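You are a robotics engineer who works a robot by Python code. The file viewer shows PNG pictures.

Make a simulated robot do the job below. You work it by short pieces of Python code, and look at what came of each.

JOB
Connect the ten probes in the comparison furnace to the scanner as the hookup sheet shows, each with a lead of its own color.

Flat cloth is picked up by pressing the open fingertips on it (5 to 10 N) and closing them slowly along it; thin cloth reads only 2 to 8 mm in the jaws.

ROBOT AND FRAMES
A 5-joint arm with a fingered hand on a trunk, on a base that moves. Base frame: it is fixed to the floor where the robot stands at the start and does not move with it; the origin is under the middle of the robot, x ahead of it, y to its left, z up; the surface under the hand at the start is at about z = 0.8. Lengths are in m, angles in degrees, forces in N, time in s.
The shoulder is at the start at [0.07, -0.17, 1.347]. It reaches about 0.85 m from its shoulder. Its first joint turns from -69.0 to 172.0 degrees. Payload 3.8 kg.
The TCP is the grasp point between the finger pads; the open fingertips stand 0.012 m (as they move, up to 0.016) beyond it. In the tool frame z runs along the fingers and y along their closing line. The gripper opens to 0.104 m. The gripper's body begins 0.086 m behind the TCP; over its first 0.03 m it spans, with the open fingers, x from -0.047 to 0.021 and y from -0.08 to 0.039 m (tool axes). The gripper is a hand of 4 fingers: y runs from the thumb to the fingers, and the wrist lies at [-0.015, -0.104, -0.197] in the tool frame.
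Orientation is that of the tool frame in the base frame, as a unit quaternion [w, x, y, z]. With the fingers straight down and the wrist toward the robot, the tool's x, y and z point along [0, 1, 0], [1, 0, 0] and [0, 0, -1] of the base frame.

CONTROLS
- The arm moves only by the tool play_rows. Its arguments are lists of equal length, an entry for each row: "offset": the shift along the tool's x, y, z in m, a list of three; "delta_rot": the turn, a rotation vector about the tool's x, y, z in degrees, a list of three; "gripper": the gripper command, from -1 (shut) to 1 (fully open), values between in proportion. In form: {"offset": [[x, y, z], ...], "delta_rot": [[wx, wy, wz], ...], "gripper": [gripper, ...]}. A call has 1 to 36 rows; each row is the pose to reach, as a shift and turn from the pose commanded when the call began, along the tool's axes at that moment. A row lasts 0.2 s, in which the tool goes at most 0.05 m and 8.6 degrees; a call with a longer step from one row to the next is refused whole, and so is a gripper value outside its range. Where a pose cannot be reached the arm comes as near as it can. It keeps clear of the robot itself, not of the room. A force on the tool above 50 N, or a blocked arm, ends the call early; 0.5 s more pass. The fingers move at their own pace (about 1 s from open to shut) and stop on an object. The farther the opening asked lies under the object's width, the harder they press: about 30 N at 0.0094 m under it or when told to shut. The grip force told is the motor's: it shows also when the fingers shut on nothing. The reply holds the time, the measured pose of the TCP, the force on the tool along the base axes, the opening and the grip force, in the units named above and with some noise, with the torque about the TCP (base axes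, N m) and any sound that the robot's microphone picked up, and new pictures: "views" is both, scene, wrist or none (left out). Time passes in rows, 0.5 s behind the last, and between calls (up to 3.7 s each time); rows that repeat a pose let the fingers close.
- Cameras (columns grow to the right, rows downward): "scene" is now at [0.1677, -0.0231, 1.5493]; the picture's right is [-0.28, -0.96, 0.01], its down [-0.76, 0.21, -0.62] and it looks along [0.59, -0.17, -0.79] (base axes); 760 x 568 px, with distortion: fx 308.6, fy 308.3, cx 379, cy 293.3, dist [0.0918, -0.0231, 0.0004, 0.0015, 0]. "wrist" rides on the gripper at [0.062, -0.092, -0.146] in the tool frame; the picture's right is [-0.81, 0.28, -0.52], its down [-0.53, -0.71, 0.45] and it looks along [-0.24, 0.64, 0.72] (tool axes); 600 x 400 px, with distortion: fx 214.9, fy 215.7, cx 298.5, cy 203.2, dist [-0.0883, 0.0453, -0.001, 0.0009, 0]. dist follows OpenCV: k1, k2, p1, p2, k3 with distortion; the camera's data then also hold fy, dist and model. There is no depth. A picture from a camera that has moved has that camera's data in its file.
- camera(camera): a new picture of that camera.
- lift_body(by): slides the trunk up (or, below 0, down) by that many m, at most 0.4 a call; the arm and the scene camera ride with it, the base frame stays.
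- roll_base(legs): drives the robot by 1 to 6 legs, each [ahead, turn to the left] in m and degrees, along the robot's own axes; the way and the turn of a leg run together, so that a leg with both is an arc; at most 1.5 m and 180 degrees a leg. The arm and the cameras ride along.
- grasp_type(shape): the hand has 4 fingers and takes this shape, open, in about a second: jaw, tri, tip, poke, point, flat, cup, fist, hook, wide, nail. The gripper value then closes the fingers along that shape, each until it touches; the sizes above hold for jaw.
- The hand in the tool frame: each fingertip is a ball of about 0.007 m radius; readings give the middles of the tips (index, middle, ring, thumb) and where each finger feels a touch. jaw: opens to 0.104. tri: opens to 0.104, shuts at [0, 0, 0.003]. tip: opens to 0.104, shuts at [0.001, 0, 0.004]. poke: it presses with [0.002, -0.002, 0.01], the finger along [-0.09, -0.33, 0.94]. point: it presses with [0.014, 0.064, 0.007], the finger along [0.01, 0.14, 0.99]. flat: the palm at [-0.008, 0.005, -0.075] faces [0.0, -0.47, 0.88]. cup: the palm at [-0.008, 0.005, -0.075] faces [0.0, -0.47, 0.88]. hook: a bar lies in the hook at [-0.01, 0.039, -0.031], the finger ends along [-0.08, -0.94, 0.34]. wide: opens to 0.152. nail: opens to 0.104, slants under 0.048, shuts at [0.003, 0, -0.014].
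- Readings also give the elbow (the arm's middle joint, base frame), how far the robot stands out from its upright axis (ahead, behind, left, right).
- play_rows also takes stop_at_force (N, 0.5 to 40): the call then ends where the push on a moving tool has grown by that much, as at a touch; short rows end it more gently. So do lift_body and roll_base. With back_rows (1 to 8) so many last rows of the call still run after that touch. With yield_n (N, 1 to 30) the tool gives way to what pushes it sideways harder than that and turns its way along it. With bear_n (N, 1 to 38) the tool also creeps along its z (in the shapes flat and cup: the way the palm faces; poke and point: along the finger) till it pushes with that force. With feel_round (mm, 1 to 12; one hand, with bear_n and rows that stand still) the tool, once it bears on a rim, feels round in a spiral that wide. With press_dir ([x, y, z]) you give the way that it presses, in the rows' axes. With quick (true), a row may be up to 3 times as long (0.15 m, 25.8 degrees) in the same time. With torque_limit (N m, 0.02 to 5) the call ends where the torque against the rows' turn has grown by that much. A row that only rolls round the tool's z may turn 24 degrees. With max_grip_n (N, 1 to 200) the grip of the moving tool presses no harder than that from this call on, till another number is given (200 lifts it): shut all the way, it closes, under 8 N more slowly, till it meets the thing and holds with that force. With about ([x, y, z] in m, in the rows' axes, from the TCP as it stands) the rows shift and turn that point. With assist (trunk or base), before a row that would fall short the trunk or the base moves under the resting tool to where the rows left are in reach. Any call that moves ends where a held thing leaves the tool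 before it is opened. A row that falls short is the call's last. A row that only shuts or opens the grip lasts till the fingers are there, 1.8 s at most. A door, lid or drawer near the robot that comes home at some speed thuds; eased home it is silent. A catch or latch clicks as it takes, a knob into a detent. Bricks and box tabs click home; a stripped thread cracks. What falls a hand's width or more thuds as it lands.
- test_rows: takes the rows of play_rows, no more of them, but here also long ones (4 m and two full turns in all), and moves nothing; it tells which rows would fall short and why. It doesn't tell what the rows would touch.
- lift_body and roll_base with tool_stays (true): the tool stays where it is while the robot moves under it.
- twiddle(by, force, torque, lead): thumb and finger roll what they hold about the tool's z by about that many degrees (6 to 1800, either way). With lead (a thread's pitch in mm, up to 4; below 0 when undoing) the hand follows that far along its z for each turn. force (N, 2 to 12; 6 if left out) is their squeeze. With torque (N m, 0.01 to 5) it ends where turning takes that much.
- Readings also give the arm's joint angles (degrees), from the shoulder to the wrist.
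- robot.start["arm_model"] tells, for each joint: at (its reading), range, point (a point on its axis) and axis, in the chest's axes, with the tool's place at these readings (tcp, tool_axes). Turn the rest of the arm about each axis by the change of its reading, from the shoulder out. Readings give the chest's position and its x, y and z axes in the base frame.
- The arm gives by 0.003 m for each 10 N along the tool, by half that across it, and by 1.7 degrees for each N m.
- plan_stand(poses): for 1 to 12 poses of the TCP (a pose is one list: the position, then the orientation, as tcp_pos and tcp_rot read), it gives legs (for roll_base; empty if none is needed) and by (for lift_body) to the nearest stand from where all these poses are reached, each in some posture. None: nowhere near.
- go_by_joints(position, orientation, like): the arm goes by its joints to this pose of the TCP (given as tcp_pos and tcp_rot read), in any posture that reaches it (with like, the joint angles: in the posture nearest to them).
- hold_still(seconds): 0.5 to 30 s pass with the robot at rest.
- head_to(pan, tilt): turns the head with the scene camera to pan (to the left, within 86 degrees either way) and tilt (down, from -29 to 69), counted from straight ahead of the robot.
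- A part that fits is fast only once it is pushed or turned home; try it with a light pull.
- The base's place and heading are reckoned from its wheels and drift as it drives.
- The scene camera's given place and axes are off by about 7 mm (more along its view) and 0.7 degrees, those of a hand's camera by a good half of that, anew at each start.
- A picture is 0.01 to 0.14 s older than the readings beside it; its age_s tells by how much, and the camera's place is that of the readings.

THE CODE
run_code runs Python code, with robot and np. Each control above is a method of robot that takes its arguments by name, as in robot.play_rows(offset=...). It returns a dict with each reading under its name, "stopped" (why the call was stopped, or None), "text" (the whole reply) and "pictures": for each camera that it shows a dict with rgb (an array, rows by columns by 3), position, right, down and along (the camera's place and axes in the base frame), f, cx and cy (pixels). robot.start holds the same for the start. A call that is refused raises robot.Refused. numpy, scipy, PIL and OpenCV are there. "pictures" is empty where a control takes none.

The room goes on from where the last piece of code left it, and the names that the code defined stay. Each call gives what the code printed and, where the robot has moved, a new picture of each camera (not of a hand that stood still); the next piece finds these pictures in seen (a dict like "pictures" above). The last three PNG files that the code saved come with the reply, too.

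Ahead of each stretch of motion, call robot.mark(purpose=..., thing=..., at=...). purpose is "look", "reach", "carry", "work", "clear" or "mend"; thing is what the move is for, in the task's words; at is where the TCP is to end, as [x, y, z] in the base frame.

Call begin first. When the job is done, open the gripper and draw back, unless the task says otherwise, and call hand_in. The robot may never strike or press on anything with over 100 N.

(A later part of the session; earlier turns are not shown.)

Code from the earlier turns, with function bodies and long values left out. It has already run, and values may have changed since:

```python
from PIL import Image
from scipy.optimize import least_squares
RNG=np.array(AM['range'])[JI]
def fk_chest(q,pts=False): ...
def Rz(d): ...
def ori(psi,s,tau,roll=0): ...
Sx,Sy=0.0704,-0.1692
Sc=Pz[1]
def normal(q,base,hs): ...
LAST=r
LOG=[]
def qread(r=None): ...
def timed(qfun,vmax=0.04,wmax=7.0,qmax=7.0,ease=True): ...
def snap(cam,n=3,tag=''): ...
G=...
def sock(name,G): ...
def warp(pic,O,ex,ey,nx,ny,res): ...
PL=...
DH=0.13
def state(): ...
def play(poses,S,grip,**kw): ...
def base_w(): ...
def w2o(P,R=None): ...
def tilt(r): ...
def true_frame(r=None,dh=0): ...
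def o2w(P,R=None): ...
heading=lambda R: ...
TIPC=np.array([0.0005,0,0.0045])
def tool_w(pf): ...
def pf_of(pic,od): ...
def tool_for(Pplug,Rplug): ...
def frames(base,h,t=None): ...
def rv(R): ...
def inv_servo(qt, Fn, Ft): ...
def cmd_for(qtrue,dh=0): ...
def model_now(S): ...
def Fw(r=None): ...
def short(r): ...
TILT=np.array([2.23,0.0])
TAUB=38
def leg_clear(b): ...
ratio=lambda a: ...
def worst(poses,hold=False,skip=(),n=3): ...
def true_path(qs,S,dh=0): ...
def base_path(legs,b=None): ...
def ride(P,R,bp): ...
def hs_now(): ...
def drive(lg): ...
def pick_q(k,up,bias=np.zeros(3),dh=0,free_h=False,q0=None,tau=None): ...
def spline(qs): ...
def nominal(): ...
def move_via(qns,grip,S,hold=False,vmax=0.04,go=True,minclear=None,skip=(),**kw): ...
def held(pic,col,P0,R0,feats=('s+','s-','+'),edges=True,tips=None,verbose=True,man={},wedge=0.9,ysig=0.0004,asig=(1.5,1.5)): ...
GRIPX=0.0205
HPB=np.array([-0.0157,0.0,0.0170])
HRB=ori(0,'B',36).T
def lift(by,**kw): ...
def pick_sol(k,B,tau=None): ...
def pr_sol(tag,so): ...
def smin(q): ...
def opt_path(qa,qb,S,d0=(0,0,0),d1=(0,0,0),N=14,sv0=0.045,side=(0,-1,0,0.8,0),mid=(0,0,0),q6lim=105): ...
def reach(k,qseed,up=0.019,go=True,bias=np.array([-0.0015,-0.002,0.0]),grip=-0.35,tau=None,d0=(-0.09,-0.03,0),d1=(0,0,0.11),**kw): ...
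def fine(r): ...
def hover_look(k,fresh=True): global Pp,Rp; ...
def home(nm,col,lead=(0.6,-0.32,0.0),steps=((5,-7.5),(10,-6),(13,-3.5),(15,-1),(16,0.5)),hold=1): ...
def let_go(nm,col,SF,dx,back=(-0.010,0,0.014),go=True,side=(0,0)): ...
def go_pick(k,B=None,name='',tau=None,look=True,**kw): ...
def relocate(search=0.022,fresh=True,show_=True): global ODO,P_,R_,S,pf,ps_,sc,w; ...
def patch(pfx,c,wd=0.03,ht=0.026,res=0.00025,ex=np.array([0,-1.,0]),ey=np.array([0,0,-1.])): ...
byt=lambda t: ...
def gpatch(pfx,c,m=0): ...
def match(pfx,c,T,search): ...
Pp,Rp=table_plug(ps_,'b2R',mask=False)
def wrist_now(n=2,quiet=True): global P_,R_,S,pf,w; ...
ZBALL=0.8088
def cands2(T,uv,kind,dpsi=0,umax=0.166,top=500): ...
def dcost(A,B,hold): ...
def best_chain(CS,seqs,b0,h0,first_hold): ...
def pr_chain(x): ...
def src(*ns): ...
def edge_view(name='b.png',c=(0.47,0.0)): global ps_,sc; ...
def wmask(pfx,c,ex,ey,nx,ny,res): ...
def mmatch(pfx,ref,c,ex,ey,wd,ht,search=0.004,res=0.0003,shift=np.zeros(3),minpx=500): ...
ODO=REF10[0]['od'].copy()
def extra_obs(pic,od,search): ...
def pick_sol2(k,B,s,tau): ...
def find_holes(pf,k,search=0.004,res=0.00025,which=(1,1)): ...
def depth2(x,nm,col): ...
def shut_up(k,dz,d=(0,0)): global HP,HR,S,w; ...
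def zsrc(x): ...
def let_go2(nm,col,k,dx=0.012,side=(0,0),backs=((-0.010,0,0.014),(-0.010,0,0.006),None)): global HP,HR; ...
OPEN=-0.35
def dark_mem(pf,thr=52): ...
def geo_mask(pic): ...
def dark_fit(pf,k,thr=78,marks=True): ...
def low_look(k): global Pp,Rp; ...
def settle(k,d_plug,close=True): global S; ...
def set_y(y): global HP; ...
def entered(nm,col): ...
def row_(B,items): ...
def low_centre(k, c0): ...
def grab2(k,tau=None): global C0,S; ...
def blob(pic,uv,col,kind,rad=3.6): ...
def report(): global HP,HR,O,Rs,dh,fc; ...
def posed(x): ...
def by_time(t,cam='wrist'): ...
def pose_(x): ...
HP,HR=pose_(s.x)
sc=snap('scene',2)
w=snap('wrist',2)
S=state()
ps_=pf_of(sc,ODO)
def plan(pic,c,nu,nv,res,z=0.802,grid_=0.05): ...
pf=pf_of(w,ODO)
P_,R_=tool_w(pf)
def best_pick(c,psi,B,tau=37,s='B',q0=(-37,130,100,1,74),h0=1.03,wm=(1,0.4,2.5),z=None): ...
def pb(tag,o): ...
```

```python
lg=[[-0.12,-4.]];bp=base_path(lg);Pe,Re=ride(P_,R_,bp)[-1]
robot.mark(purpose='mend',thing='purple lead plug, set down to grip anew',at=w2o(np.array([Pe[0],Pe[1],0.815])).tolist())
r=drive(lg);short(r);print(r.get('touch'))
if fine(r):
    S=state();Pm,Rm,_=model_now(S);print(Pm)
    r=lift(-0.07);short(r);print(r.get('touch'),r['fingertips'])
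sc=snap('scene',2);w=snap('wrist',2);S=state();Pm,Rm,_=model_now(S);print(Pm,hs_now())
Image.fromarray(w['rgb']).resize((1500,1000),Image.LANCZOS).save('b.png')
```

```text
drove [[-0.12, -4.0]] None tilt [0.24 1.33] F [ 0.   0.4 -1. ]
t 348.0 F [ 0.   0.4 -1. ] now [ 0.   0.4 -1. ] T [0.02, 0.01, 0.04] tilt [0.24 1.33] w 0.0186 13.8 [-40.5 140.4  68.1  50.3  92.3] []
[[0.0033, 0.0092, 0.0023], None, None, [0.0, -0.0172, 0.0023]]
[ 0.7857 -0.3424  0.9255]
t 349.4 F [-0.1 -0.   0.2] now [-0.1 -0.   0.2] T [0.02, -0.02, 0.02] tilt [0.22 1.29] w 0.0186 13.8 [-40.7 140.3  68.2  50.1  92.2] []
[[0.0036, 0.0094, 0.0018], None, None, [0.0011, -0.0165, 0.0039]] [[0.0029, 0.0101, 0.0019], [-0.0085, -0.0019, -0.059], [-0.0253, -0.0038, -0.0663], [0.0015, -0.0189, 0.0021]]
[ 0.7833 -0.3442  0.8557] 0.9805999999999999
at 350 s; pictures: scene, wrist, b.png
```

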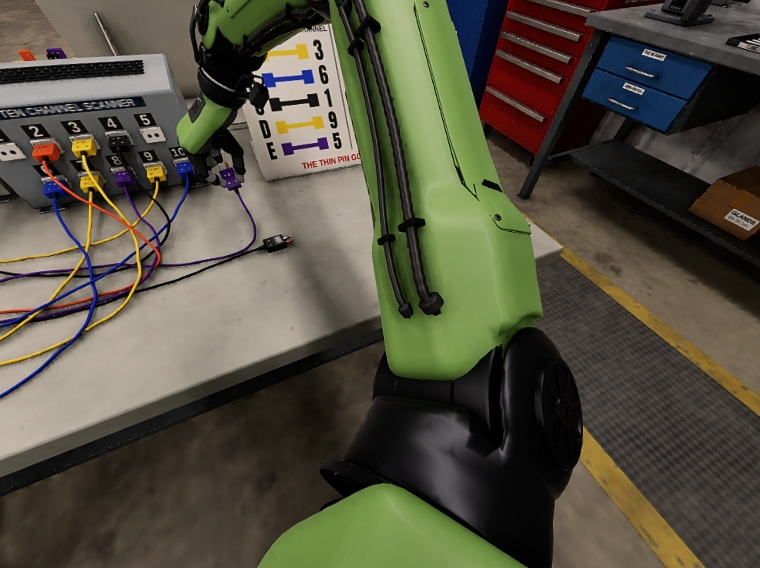

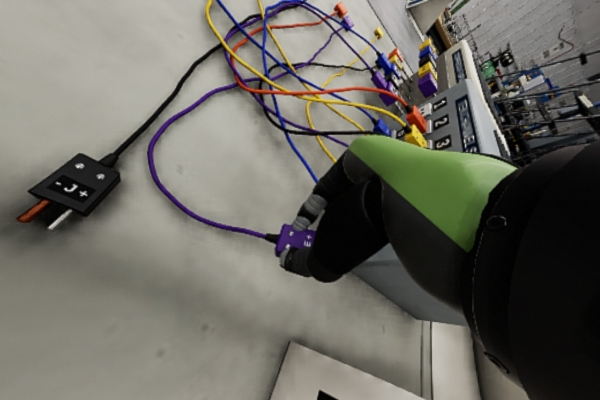

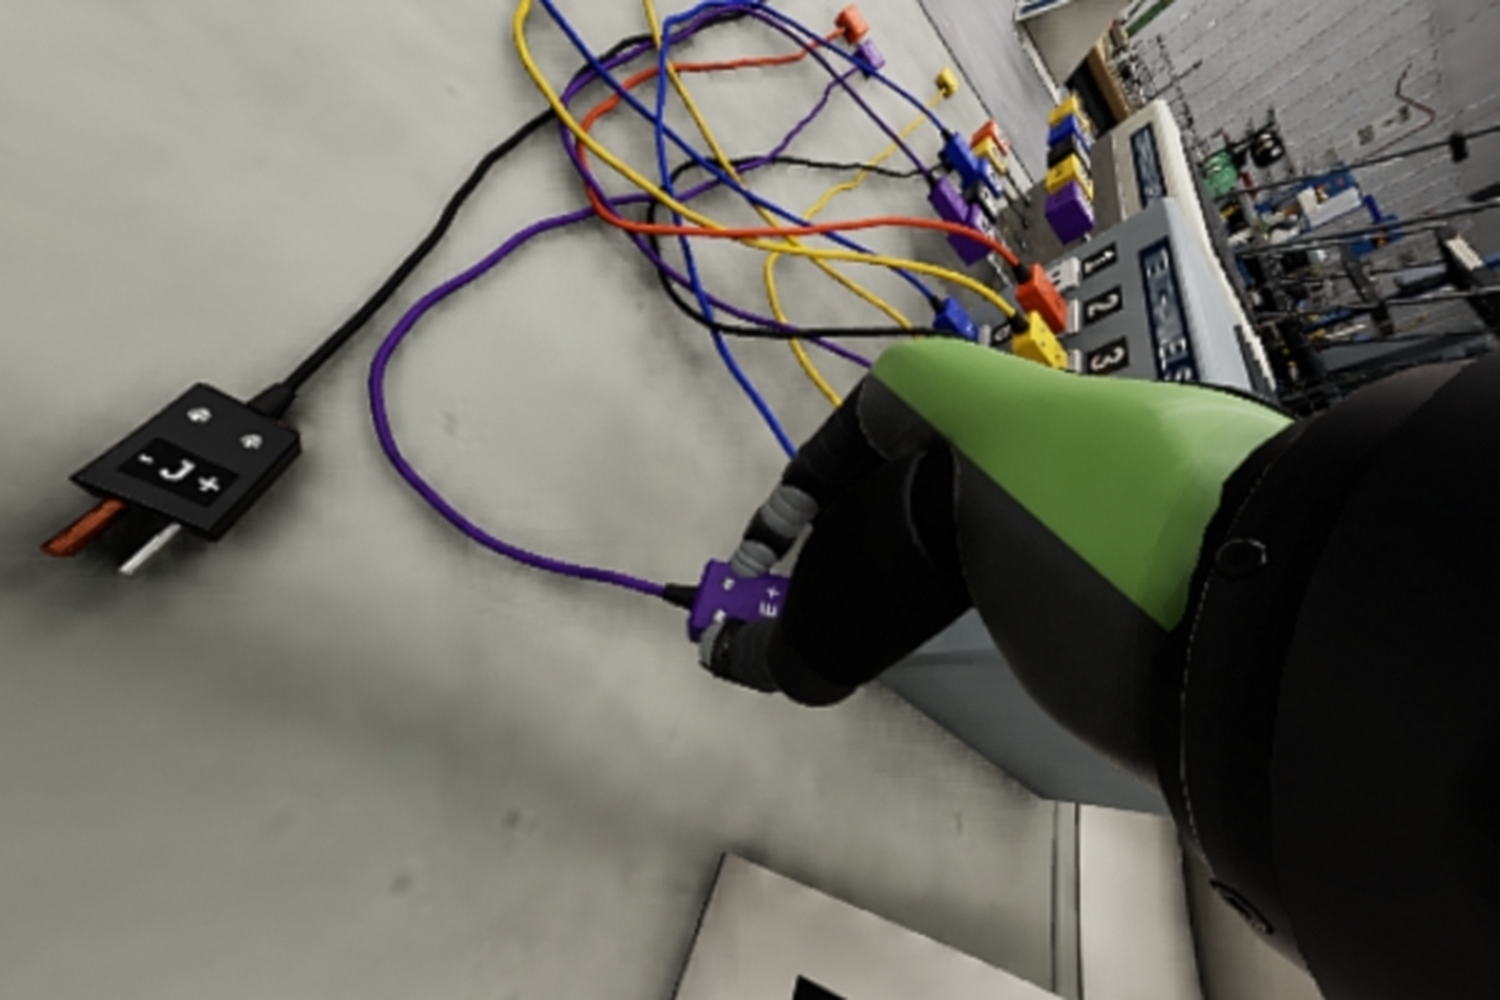

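```python
r=lift(-0.042,stop_at_force=3.5);short(r);print(r.get('touch'),r['fingertips'])
wrist_now(2,False);print(P_,model_now(S)[0],hs_now(),zsrc(w))
Pn,Rn,im=held(w,'p',HP,HR,edges=False,asig=(3,3));print('plug axis',(R_@Rn).round(2),'face',(P_+R_@Pn).round(4))
Image.fromarray(im).save('a.png')
```

```text
t 352.6 F [ 0.7 -0.1  1.4] now [ 0.7 -0.1  1.4] T [-0.01, 0.03, 0.02] tilt [0.22 1.29] w 0.0191 13.5 [-40.6 140.4  68.   50.4  92.3] []
[[0.001, 0.008, 0.0018], None, None, [0.0007, -0.0185, 0.0036]] [[0.0007, 0.0085, 0.0027], [-0.0085, -0.0019, -0.059], [-0.0253, -0.0038, -0.0663], [0.0011, -0.02, 0.0034]]
loc ['*****'] rms 0.07 pe [[0.2, -0.6, 0.6, 0.1, -0.0, -0.0]] base [ 0.041 -0.368 37.025]
[ 0.7828 -0.3408  0.8163] [ 0.7814 -0.3447  0.8144] 0.9386 [0.8166 0.817  0.8166 0.9457]
held: pinch in plug [-20.6  -0.1  -0.7] tau -15.1 yaw 2.3 roll -1.6 res {'s+': [-0.6, 0.0], 's-': [0.0, -0.1], '+': [0.2, 0.1]} pin tip [-33.3  -4.2  -6.9]
plug axis [[ 0.91 -0.03 -0.41]
 [ 0.08  0.99  0.1 ]
 [ 0.41 -0.12  0.9 ]] face [ 0.8008 -0.3451  0.8229]
at 353 s; pictures: scene, wrist, a.png
```

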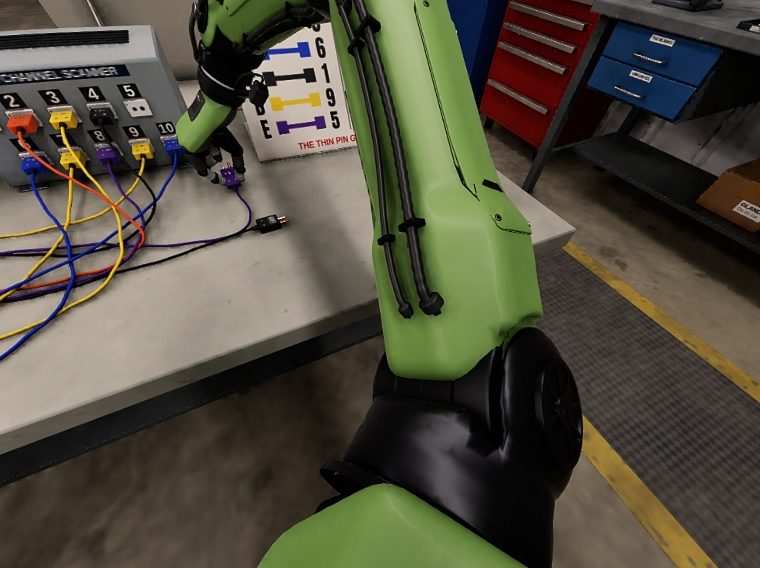

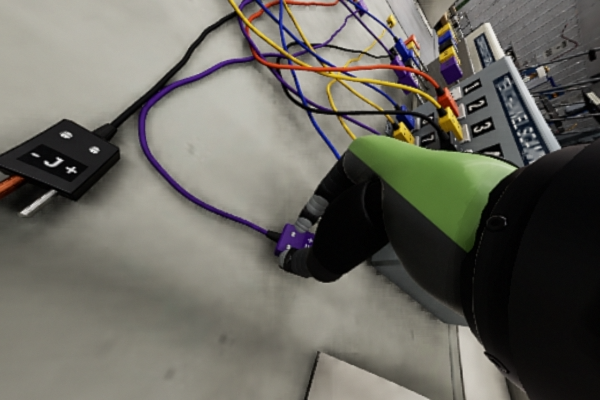

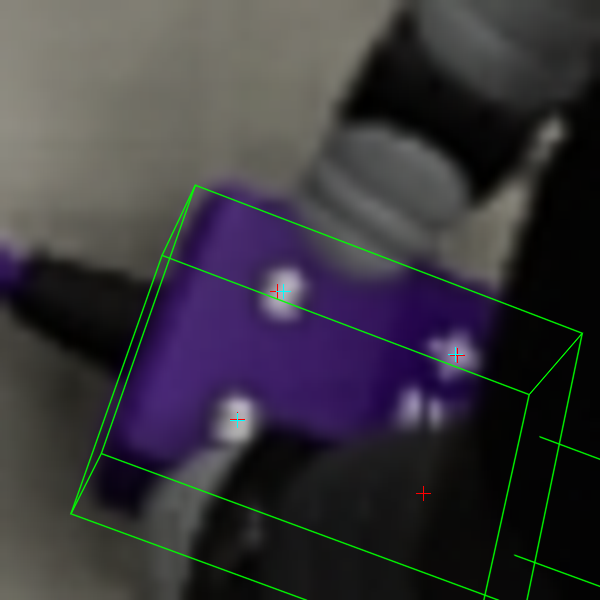

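```python
k='p1R';nm='5';col='p'
PL[k]=(0.7855,-0.346,5.0)
S=state();print(S['q'].round(),S['res'],qread())
bias=model_now(S)[0]-P_;print(bias)
for fh in (False,True):
    q2,dh2,e2,res=pick_q(k,0.0,bias,q0=np.array([-27,132,93,19,66.]),free_h=fh);print(q2.round(),dh2,e2.round(1),res)
q2,_,e2,res=pick_q(k,0.016,bias,q0=q2);qn2=cmd_for(q2)[0];print(q2.round(),qn2.round(),e2.round(1))
V=opt_path(S['q'],qn2,S,d0=(0,0,0.06),d1=(0,0,0.02));print('min sv %.3f'%min(smin(q) for q in V))
qs=timed(spline([S['q']]+list(V)),0.04,7.5,8.0);tp,es=true_path(qs,S)
for q,(P,R),e in zip(qs,tp,es): print(q.round(),(P+R@TIPC).round(4),R[:,2].round(2),round(e*1e3))
move_via(V,OPEN,S,go=False)
```

```text
[-42. 141.  67.  51.  93.] [ 0.0003  0.0001 -0.0001 -0.0002  0.0002 -0.0001] [-40.6 140.4  68.   50.4  92.3]
[-0.0015 -0.0039 -0.0018]
[-30. 128.  84.  32.  72.] 0 [ 2.4 12.4  0.4] 0.0003491209797936897
[-30. 121.  96.  10.  58.] 0.050278468985573754 [ 0.  0. -0.] 3.510833468576701e-16
[-29. 129.  81.  37.  75.] [-30. 130.  81.  37.  76.] [ 2.5 14.3  0.4]
min sv 0.180
[-39. 140.  69.  51.  91.] [ 0.782  -0.345   0.8242] [ 0.19 -0.1  -0.98] 19
[-35. 137.  72.  48.  87.] [ 0.7822 -0.3459  0.8454] [ 0.26 -0.03 -0.96] 19
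[-31. 133.  76.  43.  82.] [ 0.7819 -0.3484  0.8428] [ 0.33  0.04 -0.94] 19
[-30. 131.  80.  39.  77.] [ 0.7815 -0.3497  0.8291] [ 0.38  0.07 -0.92] 19
[-30. 130.  81.  37.  76.] [ 0.7813 -0.3499  0.8229] [ 0.4   0.08 -0.92] 19
path rows 5 offset [19, 19, 19, 19, 19] min ratio 0.20 centres [0.0, 0.4, 0.4] clear [('table', 14, 0, 0), ('sheet', 27, 12, 0), ('plug10', 51, 8, 0)] 
NOT RUN
at 353 s; pictures: scene, wrist
```

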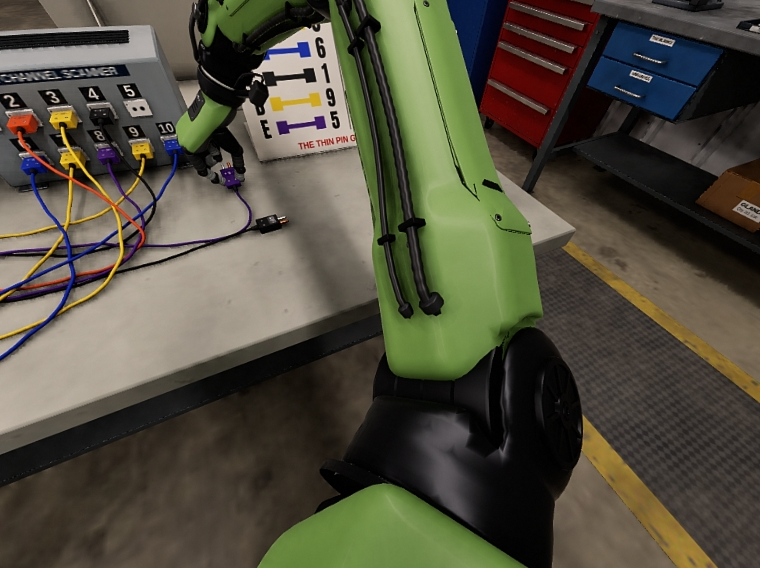

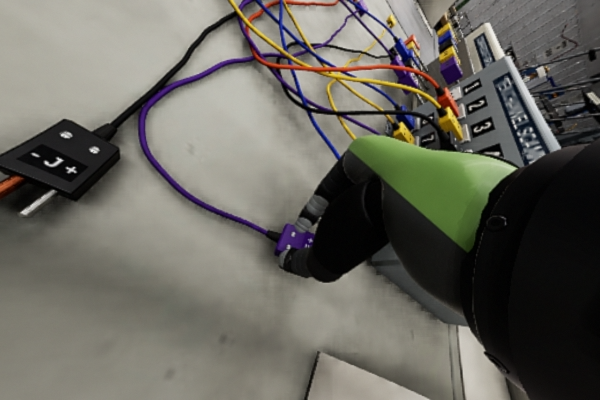

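```python
print(TILT,Sx,Sy,Sc,DH,hs_now(),base_w())
(a0,A0),(a1,A1)=frames(base_w(),hs_now());print(a1,A1.round(3));c_,Rc_=true_frame();print(o2w(c_,Rc_));print(a0,A0.round(3));print(o2w(*nominal()))
pb('x',best_pick(PL[k][:2],PL[k][2],base_w()));pb('x',best_pick(PL[k][:2],PL[k][2],base_w(),q0=(-30,121,96,10,58),h0=0.99))
print(TAUB,ZBALL,GRIPX,TIPC)
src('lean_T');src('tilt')
```

```text
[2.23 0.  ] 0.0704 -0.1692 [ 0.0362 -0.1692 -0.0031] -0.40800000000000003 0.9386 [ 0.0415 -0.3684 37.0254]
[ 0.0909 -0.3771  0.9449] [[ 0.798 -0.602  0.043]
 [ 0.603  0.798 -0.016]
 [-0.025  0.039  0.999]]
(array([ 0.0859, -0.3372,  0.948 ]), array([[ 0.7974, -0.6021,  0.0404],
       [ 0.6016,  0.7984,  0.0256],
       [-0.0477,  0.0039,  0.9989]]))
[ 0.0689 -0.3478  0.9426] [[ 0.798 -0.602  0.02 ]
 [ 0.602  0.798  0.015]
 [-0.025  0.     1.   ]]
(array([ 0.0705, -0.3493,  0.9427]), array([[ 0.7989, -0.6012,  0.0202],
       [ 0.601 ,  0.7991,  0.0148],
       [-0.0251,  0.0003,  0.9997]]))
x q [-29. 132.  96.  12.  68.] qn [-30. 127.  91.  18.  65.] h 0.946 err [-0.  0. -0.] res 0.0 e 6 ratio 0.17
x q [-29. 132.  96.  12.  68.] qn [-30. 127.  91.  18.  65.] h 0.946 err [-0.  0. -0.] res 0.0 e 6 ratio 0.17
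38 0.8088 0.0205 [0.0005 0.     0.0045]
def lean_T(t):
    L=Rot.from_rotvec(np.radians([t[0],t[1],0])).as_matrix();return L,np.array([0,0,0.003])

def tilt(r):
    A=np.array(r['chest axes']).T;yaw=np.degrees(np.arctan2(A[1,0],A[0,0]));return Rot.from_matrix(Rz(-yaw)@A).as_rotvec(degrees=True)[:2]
at 353 s; pictures: none, as the robot has not moved
```

```python
prev=None
for r_ in LOG:
    if 'chest axes' not in r_: continue
    t_=tilt(r_)
    if prev is None or np.abs(t_-prev).max()>0.25: print(r_['clock'],t_.round(2),r_['robot x, y, heading'],r_['chest position'],np.round(qread(r_)).tolist());prev=t_
```

```text
2.6 [-0.02  1.47] [-0.0004, 0.0013, 0.1] [0.0344, 0.0005, 1.3507] [-42.0, 110.0, 112.0, -23.0, 129.0]
14.7 [2.24 0.05] [0.1634, 0.2557, 38.0] [0.2008, 0.2074, 1.4812] [-28.0, 41.0, 30.0, 45.0, 95.0]
344.3 [ 2.12 -0.33] [0.0655, -0.327, 27.6] [0.0821, -0.3623, 1.0069] [-38.0, 145.0, 71.0, 48.0, 96.0]
346.2 [2.21 0.01] [0.0656, -0.327, 27.7] [0.0886, -0.3615, 1.0557] [-41.0, 145.0, 71.0, 47.0, 96.0]
348.0 [0.24 1.33] [-0.0344, -0.3792, 23.8] [-0.0101, -0.3732, 1.0551] [-40.0, 140.0, 68.0, 50.0, 92.0]
at 353 s; pictures: none, as the robot has not moved
```

```python
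S=state();robot.mark(purpose='mend',thing='purple lead plug, let it lie flat and grip anew',at=w2o(np.array([0.782,-0.346,0.812])).tolist())
r=play([(S['P'],S['R'])],S,OPEN);short(r)
r=lift(0.05);short(r)
HP,HR=HPB.copy(),HRB.copy()
hover_look(k)
```

```text
t 354.4 F [-0.  -0.1  0.8] now [-0.1 -0.3  1.4] T [0.01, 0.02, 0.01] tilt [0.23 1.29] w 0.0347 0.0 [-40.6 140.3  68.1  50.3  92.2] []
t 355.6 F [0.5 0.1 0.4] now [0.5 0.1 0.4] T [-0.03, -0.02, 0.0] tilt [0.24 1.32] w 0.0347 0.0 [-40.6 140.3  68.2  50.2  92.3] []
loc ['1,**'] rms 0.07 pe [[0.3, -0.1, 0.5, 0.1, -0.0, -0.0]] base [ 0.042 -0.368 37.   ]
model-seen [ 1.4 -3.3 -0.8]
p1R centre [ 0.787  -0.3457] psi 7.8 moved [1.5 0.3] sd [0.2 0.2] 0.6 rms 0.12
render fit [ 0.7853 -0.3473] 7.7
marks ['s+', 's-', '+', '-'] moved [0.3 0.3 1. ] rms 0.26 centre [ 0.7856 -0.3474] psi 8.8
tip centre in plug frame [-18.6   6.7  53.1]
at 356 s; pictures: scene, wrist, a.png
```

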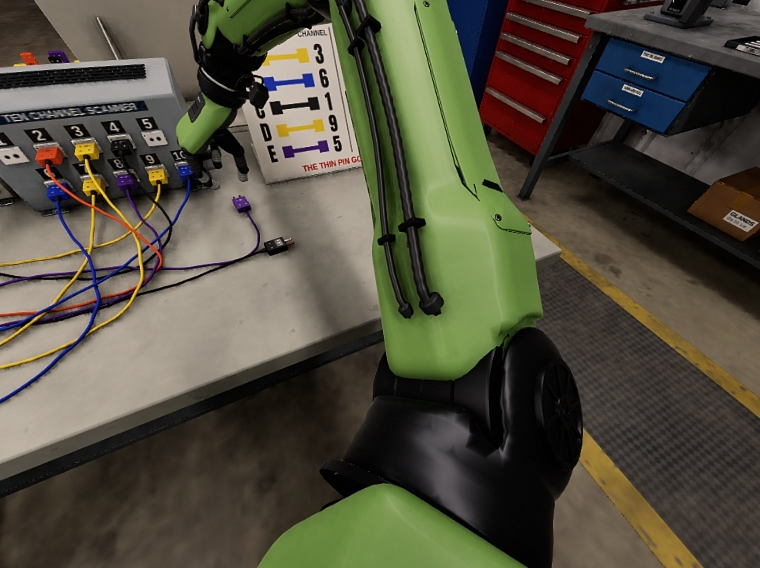

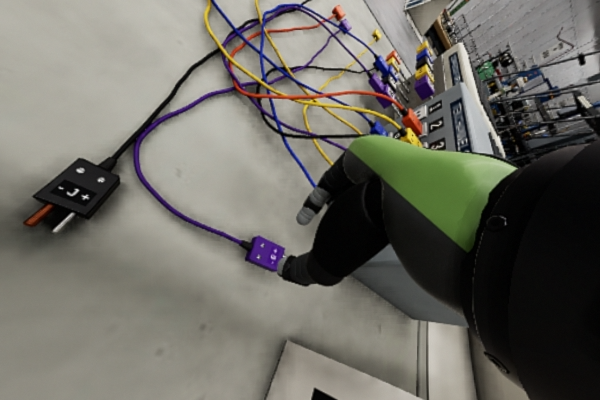

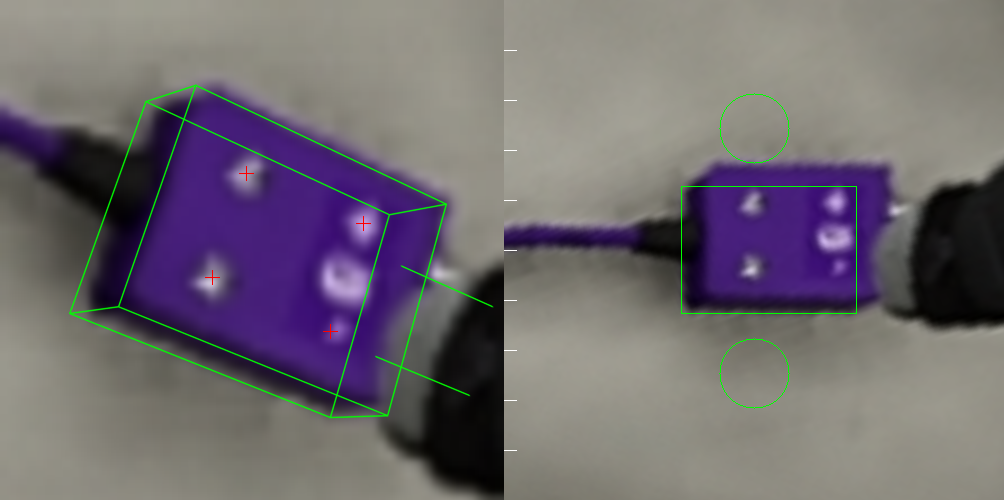

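```python
bias=model_now(S)[0]-P_
for fh in (False,True):
    q2,dh2,e2,res=pick_q(k,0.0,bias,q0=np.array([-30,121,96,10,58.]),free_h=fh);print(q2.round(),dh2,e2.round(1),res)
reach(k,q2,go=False,bias=bias,d0=(0,0,0.0),d1=(0,0,0.04))
```

```text
[-30. 121.  95.  14.  55.] 0 [-0.6 -0.5 -0.1] 0.00010615153868275103
[-30. 121.  94.  15.  55.] -0.003660689549089422 [ 0.  0. -0.] 2.7194799110210365e-16
pick q [-30. 121.  95.  14.  55.] turn err [-0.6 -0.5 -0.1] e 22
min sv 0.181
[-40. 139.  70.  48.  89.] [ 0.803 -0.346  0.847] psi -2 pitch -24 roll -6 e 22 ratio 0.27
[-37. 135.  75.  43.  82.] [ 0.804 -0.347  0.848] psi 2 pitch -19 roll -3 e 22 ratio 0.24
[-33. 131.  80.  37.  76.] [ 0.804 -0.347  0.848] psi 5 pitch -13 roll -0 e 23 ratio 0.21
[-31. 127.  85.  31.  68.] [ 0.805 -0.347  0.842] psi 8 pitch -8 roll 2 e 23 ratio 0.17
[-30. 124.  89.  26.  63.] [ 0.805 -0.348  0.831] psi 8 pitch -4 roll 2 e 22 ratio 0.15
[-30. 123.  90.  23.  61.] [ 0.804 -0.348  0.826] psi 8 pitch -2 roll 2 e 22 ratio 0.14
path rows 6 offset [22, 22, 23, 23, 22, 22] min ratio 0.14 centres [0.4, 0.4, 0.4] clear [('table', 19, 3, 5), ('sheet', 25, 12, 0), ('plug10', 56, 1, 0)] 
NOT RUN
at 356 s; pictures: scene, wrist
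```

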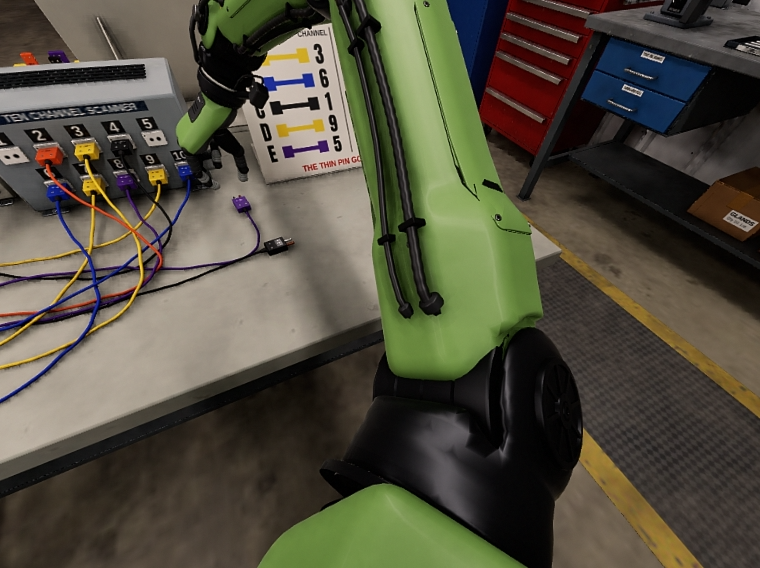

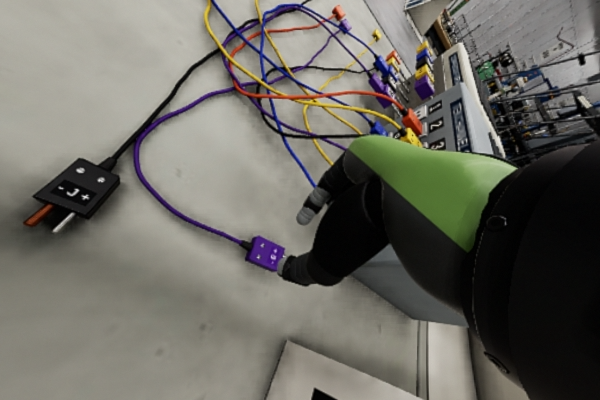

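```python
robot.mark(purpose='reach',thing='purple lead plug for scanner channel 5',at=w2o(np.array([0.782,-0.347,0.812])).tolist())
r=reach(k,q2,go=True,bias=bias,d0=(0,0,0.0),d1=(0,0,0.04))
if r is not None: hover_look(k)
```

```text
pick q [-30. 121.  95.  14.  55.] turn err [-0.6 -0.5 -0.1] e 22
min sv 0.181
path rows 6 offset [22, 22, 23, 23, 22, 22] min ratio 0.14 centres [0.4, 0.4, 0.4] clear [('table', 19, 3, 5), ('sheet', 25, 12, 0), ('plug10', 56, 1, 0)] 
t 357.3 F [ 0.7 -0.3  0. ] now [ 0.7 -0.3  0. ] T [0.01, -0.01, -0.04] tilt [0.22 1.29] w 0.0347 0.0 [-29.2 123.   90.9  22.   60.8] []
loc [''] rms 0.07 pe  base [ 0.042 -0.368 37.013]
model-seen [ 2.4 -2.5 -3.3]
p1R centre [ 0.7861 -0.346 ] psi 7.3 moved [0.7 1.3] sd [0.3 0.3] 0.7 rms 0.20
render fit [ 0.784  -0.3474] 7.3
marks ['s+', 's-', '+', '-'] moved [0.4 0.8 1.4] rms 1.25 centre [ 0.7844 -0.347 ] psi 8.7
tip centre in plug frame [-20.4  -0.8  24.3]
at 357 s; pictures: scene, wrist, a.png
```

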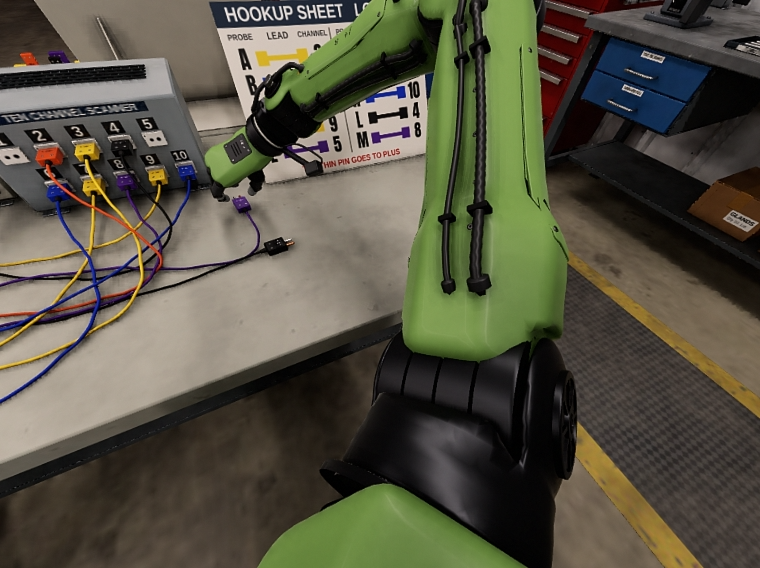

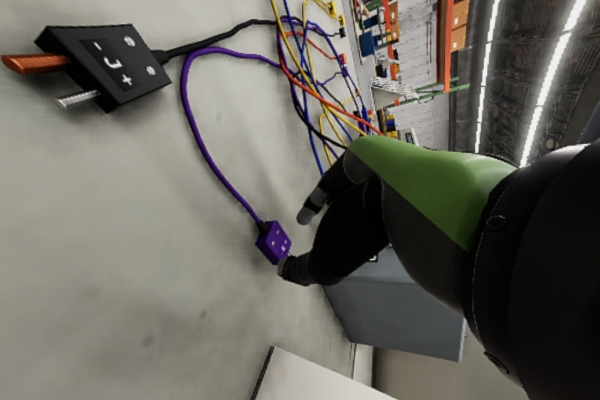

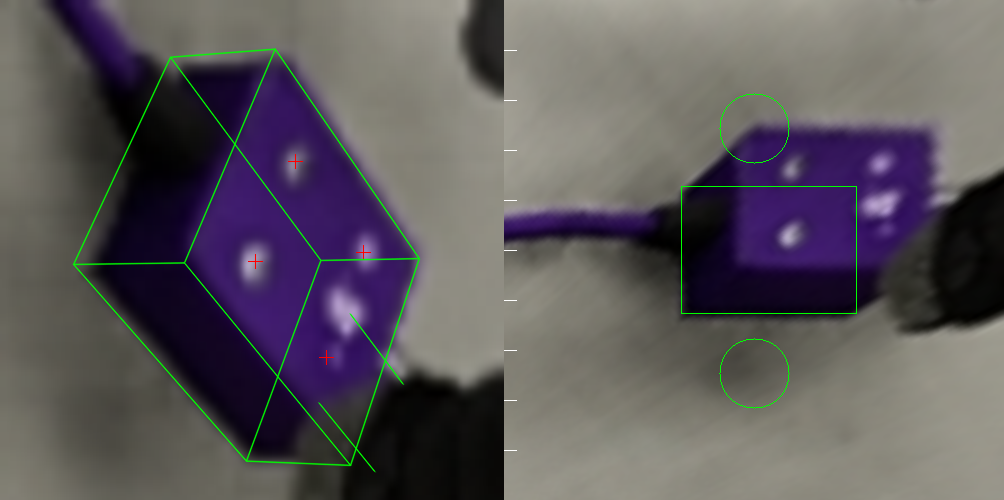

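```python
r=grab2(k);print(P_,zsrc(w))
```

```text
turn err [-1.4 -0.6 -0.1] offset 21 
t 358.2 F [-0.   0.2 -0.4] now [-0.   0.2 -0.4] T [0.03, 0.04, -0.02] tilt [0.25 1.3 ] w 0.0347 0.0 [-30.4 121.7  95.7  12.4  55.2] []
p1R centre [ 0.7872 -0.3452] psi 8.0 moved [3.1 2. ] sd [0.6 0.6] 0.9 rms 0.33
render fit [ 0.7859 -0.3465] 7.0
marks ['s+', 's-', '+'] moved [0.1 0.2 1.4] rms 0.08 centre [ 0.786  -0.3467] psi 8.4
tips in plug frame [[-20.0, 22.6, 2.6], [-20.8, -26.4, 4.7]] hand turn [-1.5 -2.9  0. ]
height disagreement 0.8 tip centre [-19.4  -0.9   1.8] [0.8124 0.8122 0.8113 0.9938]
[[0.0035, 0.0248, 0.0116], None, None, None]
t 359.3 F [-0.1  0.5  1.5] now [1.3 1.4 4.2] T [0.1, -0.03, -0.05] tilt [0.22 1.28] w 0.0198 21.0 [-30.4 121.7  95.7  12.4  55.2] []
[[0.0013, 0.0179, 0.0038], [-0.0078, -0.0027, -0.0499], [-0.0249, -0.0066, -0.0575], [0.0001, -0.0162, 0.0024]] [[0.0009, 0.0149, 0.0051], None, None, [0.0006, -0.0106, 0.0028]]
held: pinch in plug [-21.4  -0.    0.6] tau 27.7 yaw -0.5 roll 0.3 res {'s+': [0.9, 0.2], 's-': [0.1, -0.1], '+': [-1.8, -0.1]} pin tip [-31.2   0.6  20.6]
[ 0.7812 -0.3485  0.8122] [0.8133 0.8127 0.8128 0.995 ]
at 360 s; pictures: scene, wrist, a.png
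```

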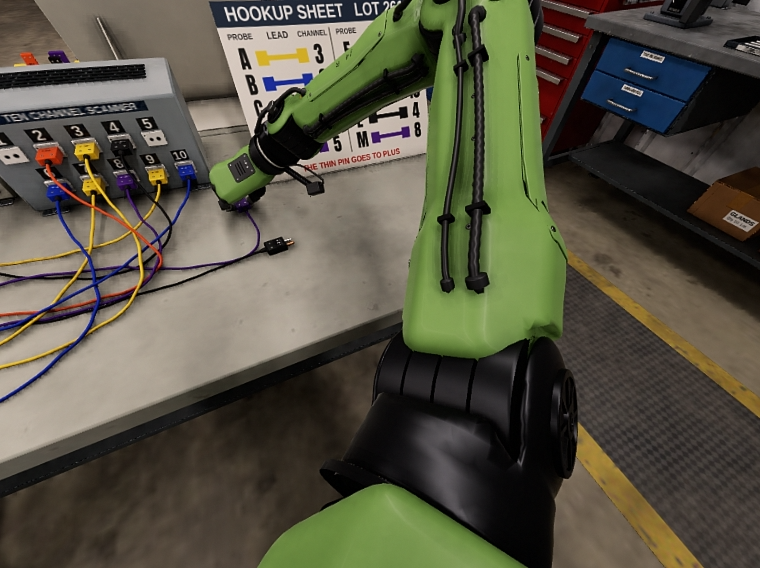

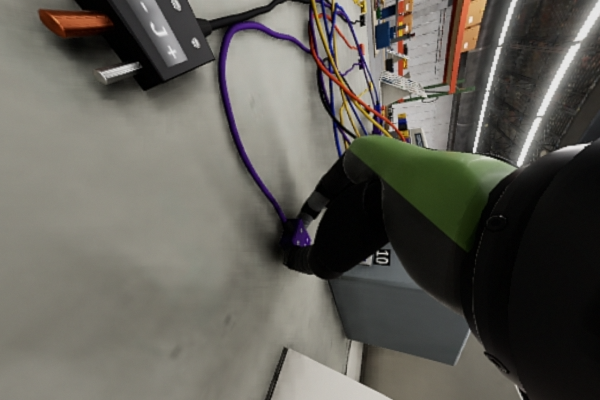

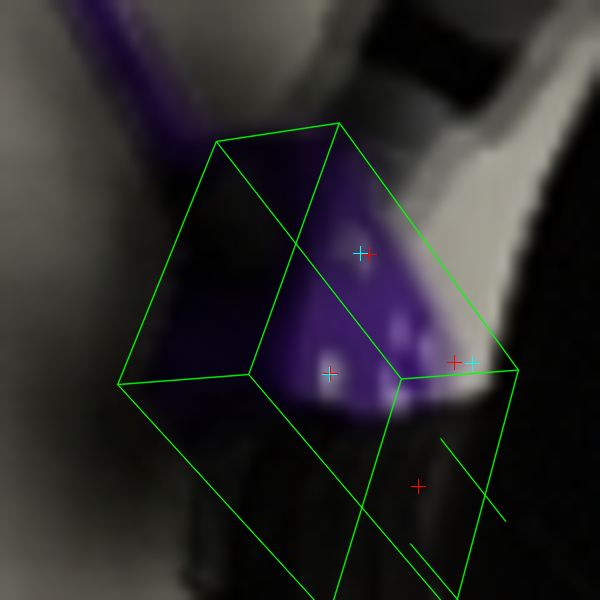

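```python
HP0=R_.T@(Pp-P_);HR0=R_.T@Rp;print('from table: pin tip',((HP0+HR0[:,0]*0.015)*1e3).round(1),'tau',np.degrees(np.arctan2(HR0[2,0],-HR0[2,2])))
Pa,Ra,im1=held(w,'p',HP0,HR0,edges=False,asig=(0.7,0.5))
Pb,Rb_,im2=held(w,'p',HP0,HR0,edges=True,asig=(0.7,0.5),feats=('s+','s-'))
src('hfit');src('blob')
Image.fromarray(np.hstack([im1,im2])).save('a.png')
```

```text
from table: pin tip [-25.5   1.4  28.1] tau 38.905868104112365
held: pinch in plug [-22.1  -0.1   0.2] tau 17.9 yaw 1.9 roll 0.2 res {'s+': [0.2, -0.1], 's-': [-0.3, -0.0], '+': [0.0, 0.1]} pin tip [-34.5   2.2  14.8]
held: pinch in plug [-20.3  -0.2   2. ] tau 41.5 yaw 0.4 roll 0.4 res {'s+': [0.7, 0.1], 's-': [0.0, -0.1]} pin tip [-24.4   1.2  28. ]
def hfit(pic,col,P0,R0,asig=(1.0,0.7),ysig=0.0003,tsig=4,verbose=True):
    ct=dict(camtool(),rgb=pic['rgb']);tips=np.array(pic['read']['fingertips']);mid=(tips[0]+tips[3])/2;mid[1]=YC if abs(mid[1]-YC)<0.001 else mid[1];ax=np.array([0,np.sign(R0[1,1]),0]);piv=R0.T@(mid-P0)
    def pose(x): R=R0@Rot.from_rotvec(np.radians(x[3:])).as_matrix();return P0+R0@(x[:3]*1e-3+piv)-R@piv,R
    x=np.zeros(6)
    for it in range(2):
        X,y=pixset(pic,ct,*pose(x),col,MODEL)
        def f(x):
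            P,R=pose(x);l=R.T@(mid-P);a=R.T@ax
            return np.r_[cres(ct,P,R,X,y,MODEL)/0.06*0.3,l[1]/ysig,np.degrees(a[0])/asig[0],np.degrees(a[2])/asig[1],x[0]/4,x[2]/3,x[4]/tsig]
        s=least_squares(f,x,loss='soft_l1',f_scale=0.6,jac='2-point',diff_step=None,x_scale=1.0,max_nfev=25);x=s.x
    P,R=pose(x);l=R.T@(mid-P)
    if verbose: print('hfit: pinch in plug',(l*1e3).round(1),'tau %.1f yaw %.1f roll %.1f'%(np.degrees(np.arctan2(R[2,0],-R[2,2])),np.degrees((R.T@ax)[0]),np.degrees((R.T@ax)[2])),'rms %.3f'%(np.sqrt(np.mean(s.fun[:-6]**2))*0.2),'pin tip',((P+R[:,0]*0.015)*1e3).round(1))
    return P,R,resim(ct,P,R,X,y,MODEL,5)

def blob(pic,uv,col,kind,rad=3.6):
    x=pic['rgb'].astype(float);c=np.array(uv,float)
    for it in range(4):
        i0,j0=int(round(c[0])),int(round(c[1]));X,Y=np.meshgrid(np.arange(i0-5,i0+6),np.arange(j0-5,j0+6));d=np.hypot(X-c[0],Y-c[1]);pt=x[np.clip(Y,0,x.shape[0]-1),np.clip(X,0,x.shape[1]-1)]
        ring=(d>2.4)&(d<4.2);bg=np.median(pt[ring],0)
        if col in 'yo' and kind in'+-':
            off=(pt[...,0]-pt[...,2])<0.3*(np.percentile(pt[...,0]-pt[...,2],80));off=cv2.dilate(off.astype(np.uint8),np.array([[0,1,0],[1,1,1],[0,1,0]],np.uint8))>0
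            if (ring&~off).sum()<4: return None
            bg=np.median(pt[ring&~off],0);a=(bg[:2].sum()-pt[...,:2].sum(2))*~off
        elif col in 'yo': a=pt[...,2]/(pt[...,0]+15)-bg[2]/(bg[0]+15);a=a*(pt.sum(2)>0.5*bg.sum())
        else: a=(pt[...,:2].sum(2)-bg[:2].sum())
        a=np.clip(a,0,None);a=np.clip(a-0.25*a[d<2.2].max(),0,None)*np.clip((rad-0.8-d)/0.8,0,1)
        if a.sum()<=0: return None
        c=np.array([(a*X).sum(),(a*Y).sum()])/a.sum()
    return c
at 360 s; pictures: a.png
```

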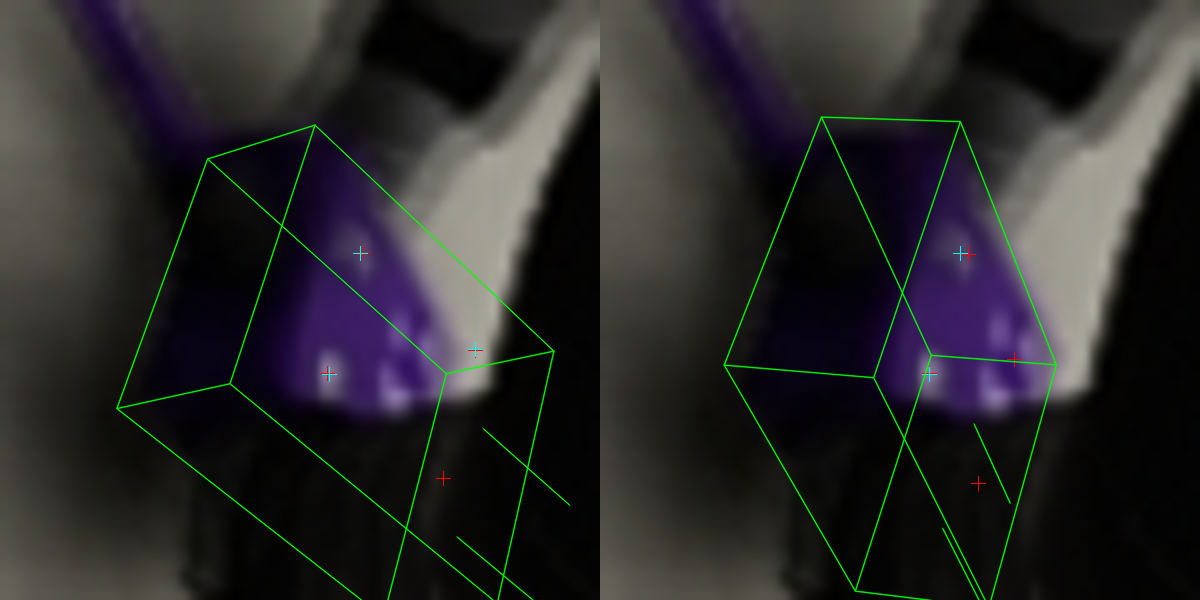

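```python
HP,HR=Pb,Rb_
TR=np.array([2.23,0.]);TF=np.array([0.23,1.3])
def best_tool(Pt,Rt,B,t,q0,h0,pt=np.zeros(3),wm=(1,1,1),hfix=False):
    B=np.array(B,float)
    def fk_(x):
        cc,Rch=frames(B,x[5],t)[1];p1,R1=fk_chest(x[:5]);return cc+Rch@p1,Rch@R1
    def f(x):
        P,R=fk_(x);return np.r_[P+R@pt-Pt-Rt@pt,0.03*np.array(wm)*rv(R@Rt.T),np.clip(RNG[:,0]+2-x[:5],0,None)*0.003,np.clip(x[:5]-RNG[:,1]+2,0,None)*0.003,np.clip(x[5]-1.47,0,None),(x[5]-h0)*hfix]
    s_=least_squares(f,np.r_[q0,h0],x_scale=[1]*5+[0.01]);x=s_.x;P,R=fk_(x)
    qn,ep,er,dq=inv_servo(x[:5],*frames(B,x[5],t))
    return dict(q=x[:5],h=x[5],err=np.degrees(rv(R@Rt.T)),res=np.linalg.norm(s_.fun[:3]),qn=qn,ep=ep,ratio=ratio(dict(n=normal(x[:5],(0,0,0),1.3)[0])),dq=dq)
def best_ins(nm,B,t,q0=(-34,128,98,5,70),h0=1.1,x=-0.006):
    O,Rs=sock(nm,G);return best_tool(*tool_for(O+Rs[:,0]*x,Rs),B,t,np.array(q0,float),h0,HP)
for B in ((0.127,-0.295,41),(0.127,-0.25,38),(0.127,-0.2,33),(0.121,-0.17,29),(0.15,-0.295,41),(0.15,-0.25,38),(0.17,-0.3,45),(0.16,-0.33,48)):
    for t in (TR,TF): pb('%s %s lc %.3f'%(B,'R' if t is TR else 'F',leg_clear(np.array(B,float))),best_ins('5',B,t))
```

```text
(0.127, -0.295, 41) R lc 0.277 q [-33. 126. 107. -11.  64.] qn [-33. 120. 101.  -4.  60.] h 1.111 err [ 0. -0. -0.] res 0.0 e 4 ratio 0.17
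(0.127, -0.295, 41) F lc 0.277 q [-33. 114. 105.  -8.  54.] qn [-34. 116. 102.  -6.  56.] h 1.142 err [ 0. -0. -0.] res 0.0 e 21 ratio 0.09
(0.127, -0.25, 38) R lc 0.315 q [-33. 123. 106.  -7.  59.] qn [-33. 117.  99.  -0.  55.] h 1.116 err [ 0.  0. -0.] res 0.0 e 4 ratio 0.13
(0.127, -0.25, 38) F lc 0.315 q [-32. 111. 103.  -5.  49.] qn [-33. 113. 101.  -2.  51.] h 1.151 err [ 0. -0. -0.] res 0.0 e 22 ratio 0.07
(0.127, -0.2, 33) R lc 0.361 q [-30. 125. 103.   0.  59.] qn [-30. 119.  97.   7.  55.] h 1.088 err [-0. -0. -0.] res 0.0 e 4 ratio 0.12
(0.127, -0.2, 33) F lc 0.361 q [-31. 113. 101.   2.  49.] qn [-32. 115.  99.   4.  51.] h 1.129 err [ 0. -0.  0.] res 0.0 e 22 ratio 0.07
(0.121, -0.17, 29) R lc 0.392 q [-26. 132.  98.  12.  64.] qn [-26. 126.  92.  17.  61.] h 1.018 err [-0.  0. -0.] res 0.0 e 4 ratio 0.16
(0.121, -0.17, 29) F lc 0.392 q [-28. 120.  98.  10.  54.] qn [-29. 121.  96.  12.  54.] h 1.077 err [-0. -0. -0.] res 0.0 e 22 ratio 0.10
(0.15, -0.295, 41) R lc 0.262 q [-34. 124. 112. -16.  62.] qn [-34. 118. 106.  -9.  58.] h 1.127 err [-0. -0. -0.] res 0.0 e 1 ratio 0.15
(0.15, -0.295, 41) F lc 0.262 q [-33. 111. 110. -13.  51.] qn [-34. 113. 107. -10.  53.] h 1.161 err [ 0. -0. -0.] res 0.0 e 20 ratio 0.08
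(0.15, -0.25, 38) R lc 0.301 q [-33. 120. 111. -13.  57.] qn [-33. 114. 104.  -5.  53.] h 1.136 err [ 0. -0.  0.] res 0.0 e 1 ratio 0.11
(0.15, -0.25, 38) F lc 0.301 q [-33. 107. 108.  -9.  45.] qn [-34. 109. 105.  -6.  48.] h 1.174 err [ 0. -0. -0.] res 0.0 e 21 ratio 0.05
(0.17, -0.3, 45) R lc 0.236 q [-36. 111. 116. -24.  52.] qn [-36. 106. 108. -16.  48.] h 1.184 err [-0. -0. -0.] res 0.0 e 2 ratio 0.12
(0.17, -0.3, 45) F lc 0.236 q [-35.  97. 111. -18.  39.] qn [-36. 100. 108. -16.  42.] h 1.222 err [-0. -0. -0.] res 0.0 e 21 ratio 0.07
(0.16, -0.33, 48) R lc 0.215 q [-37. 112. 114. -25.  55.] qn [-36. 107. 107. -16.  51.] h 1.184 err [-0.  0. -0.] res 0.0 e 0 ratio 0.13
(0.16, -0.33, 48) F lc 0.215 q [-35.  98. 110. -19.  42.] qn [-36. 101. 107. -17.  46.] h 1.218 err [ 0.  0. -0.] res 0.0 e 21 ratio 0.07
at 360 s; pictures: none, as the robot has not moved
```

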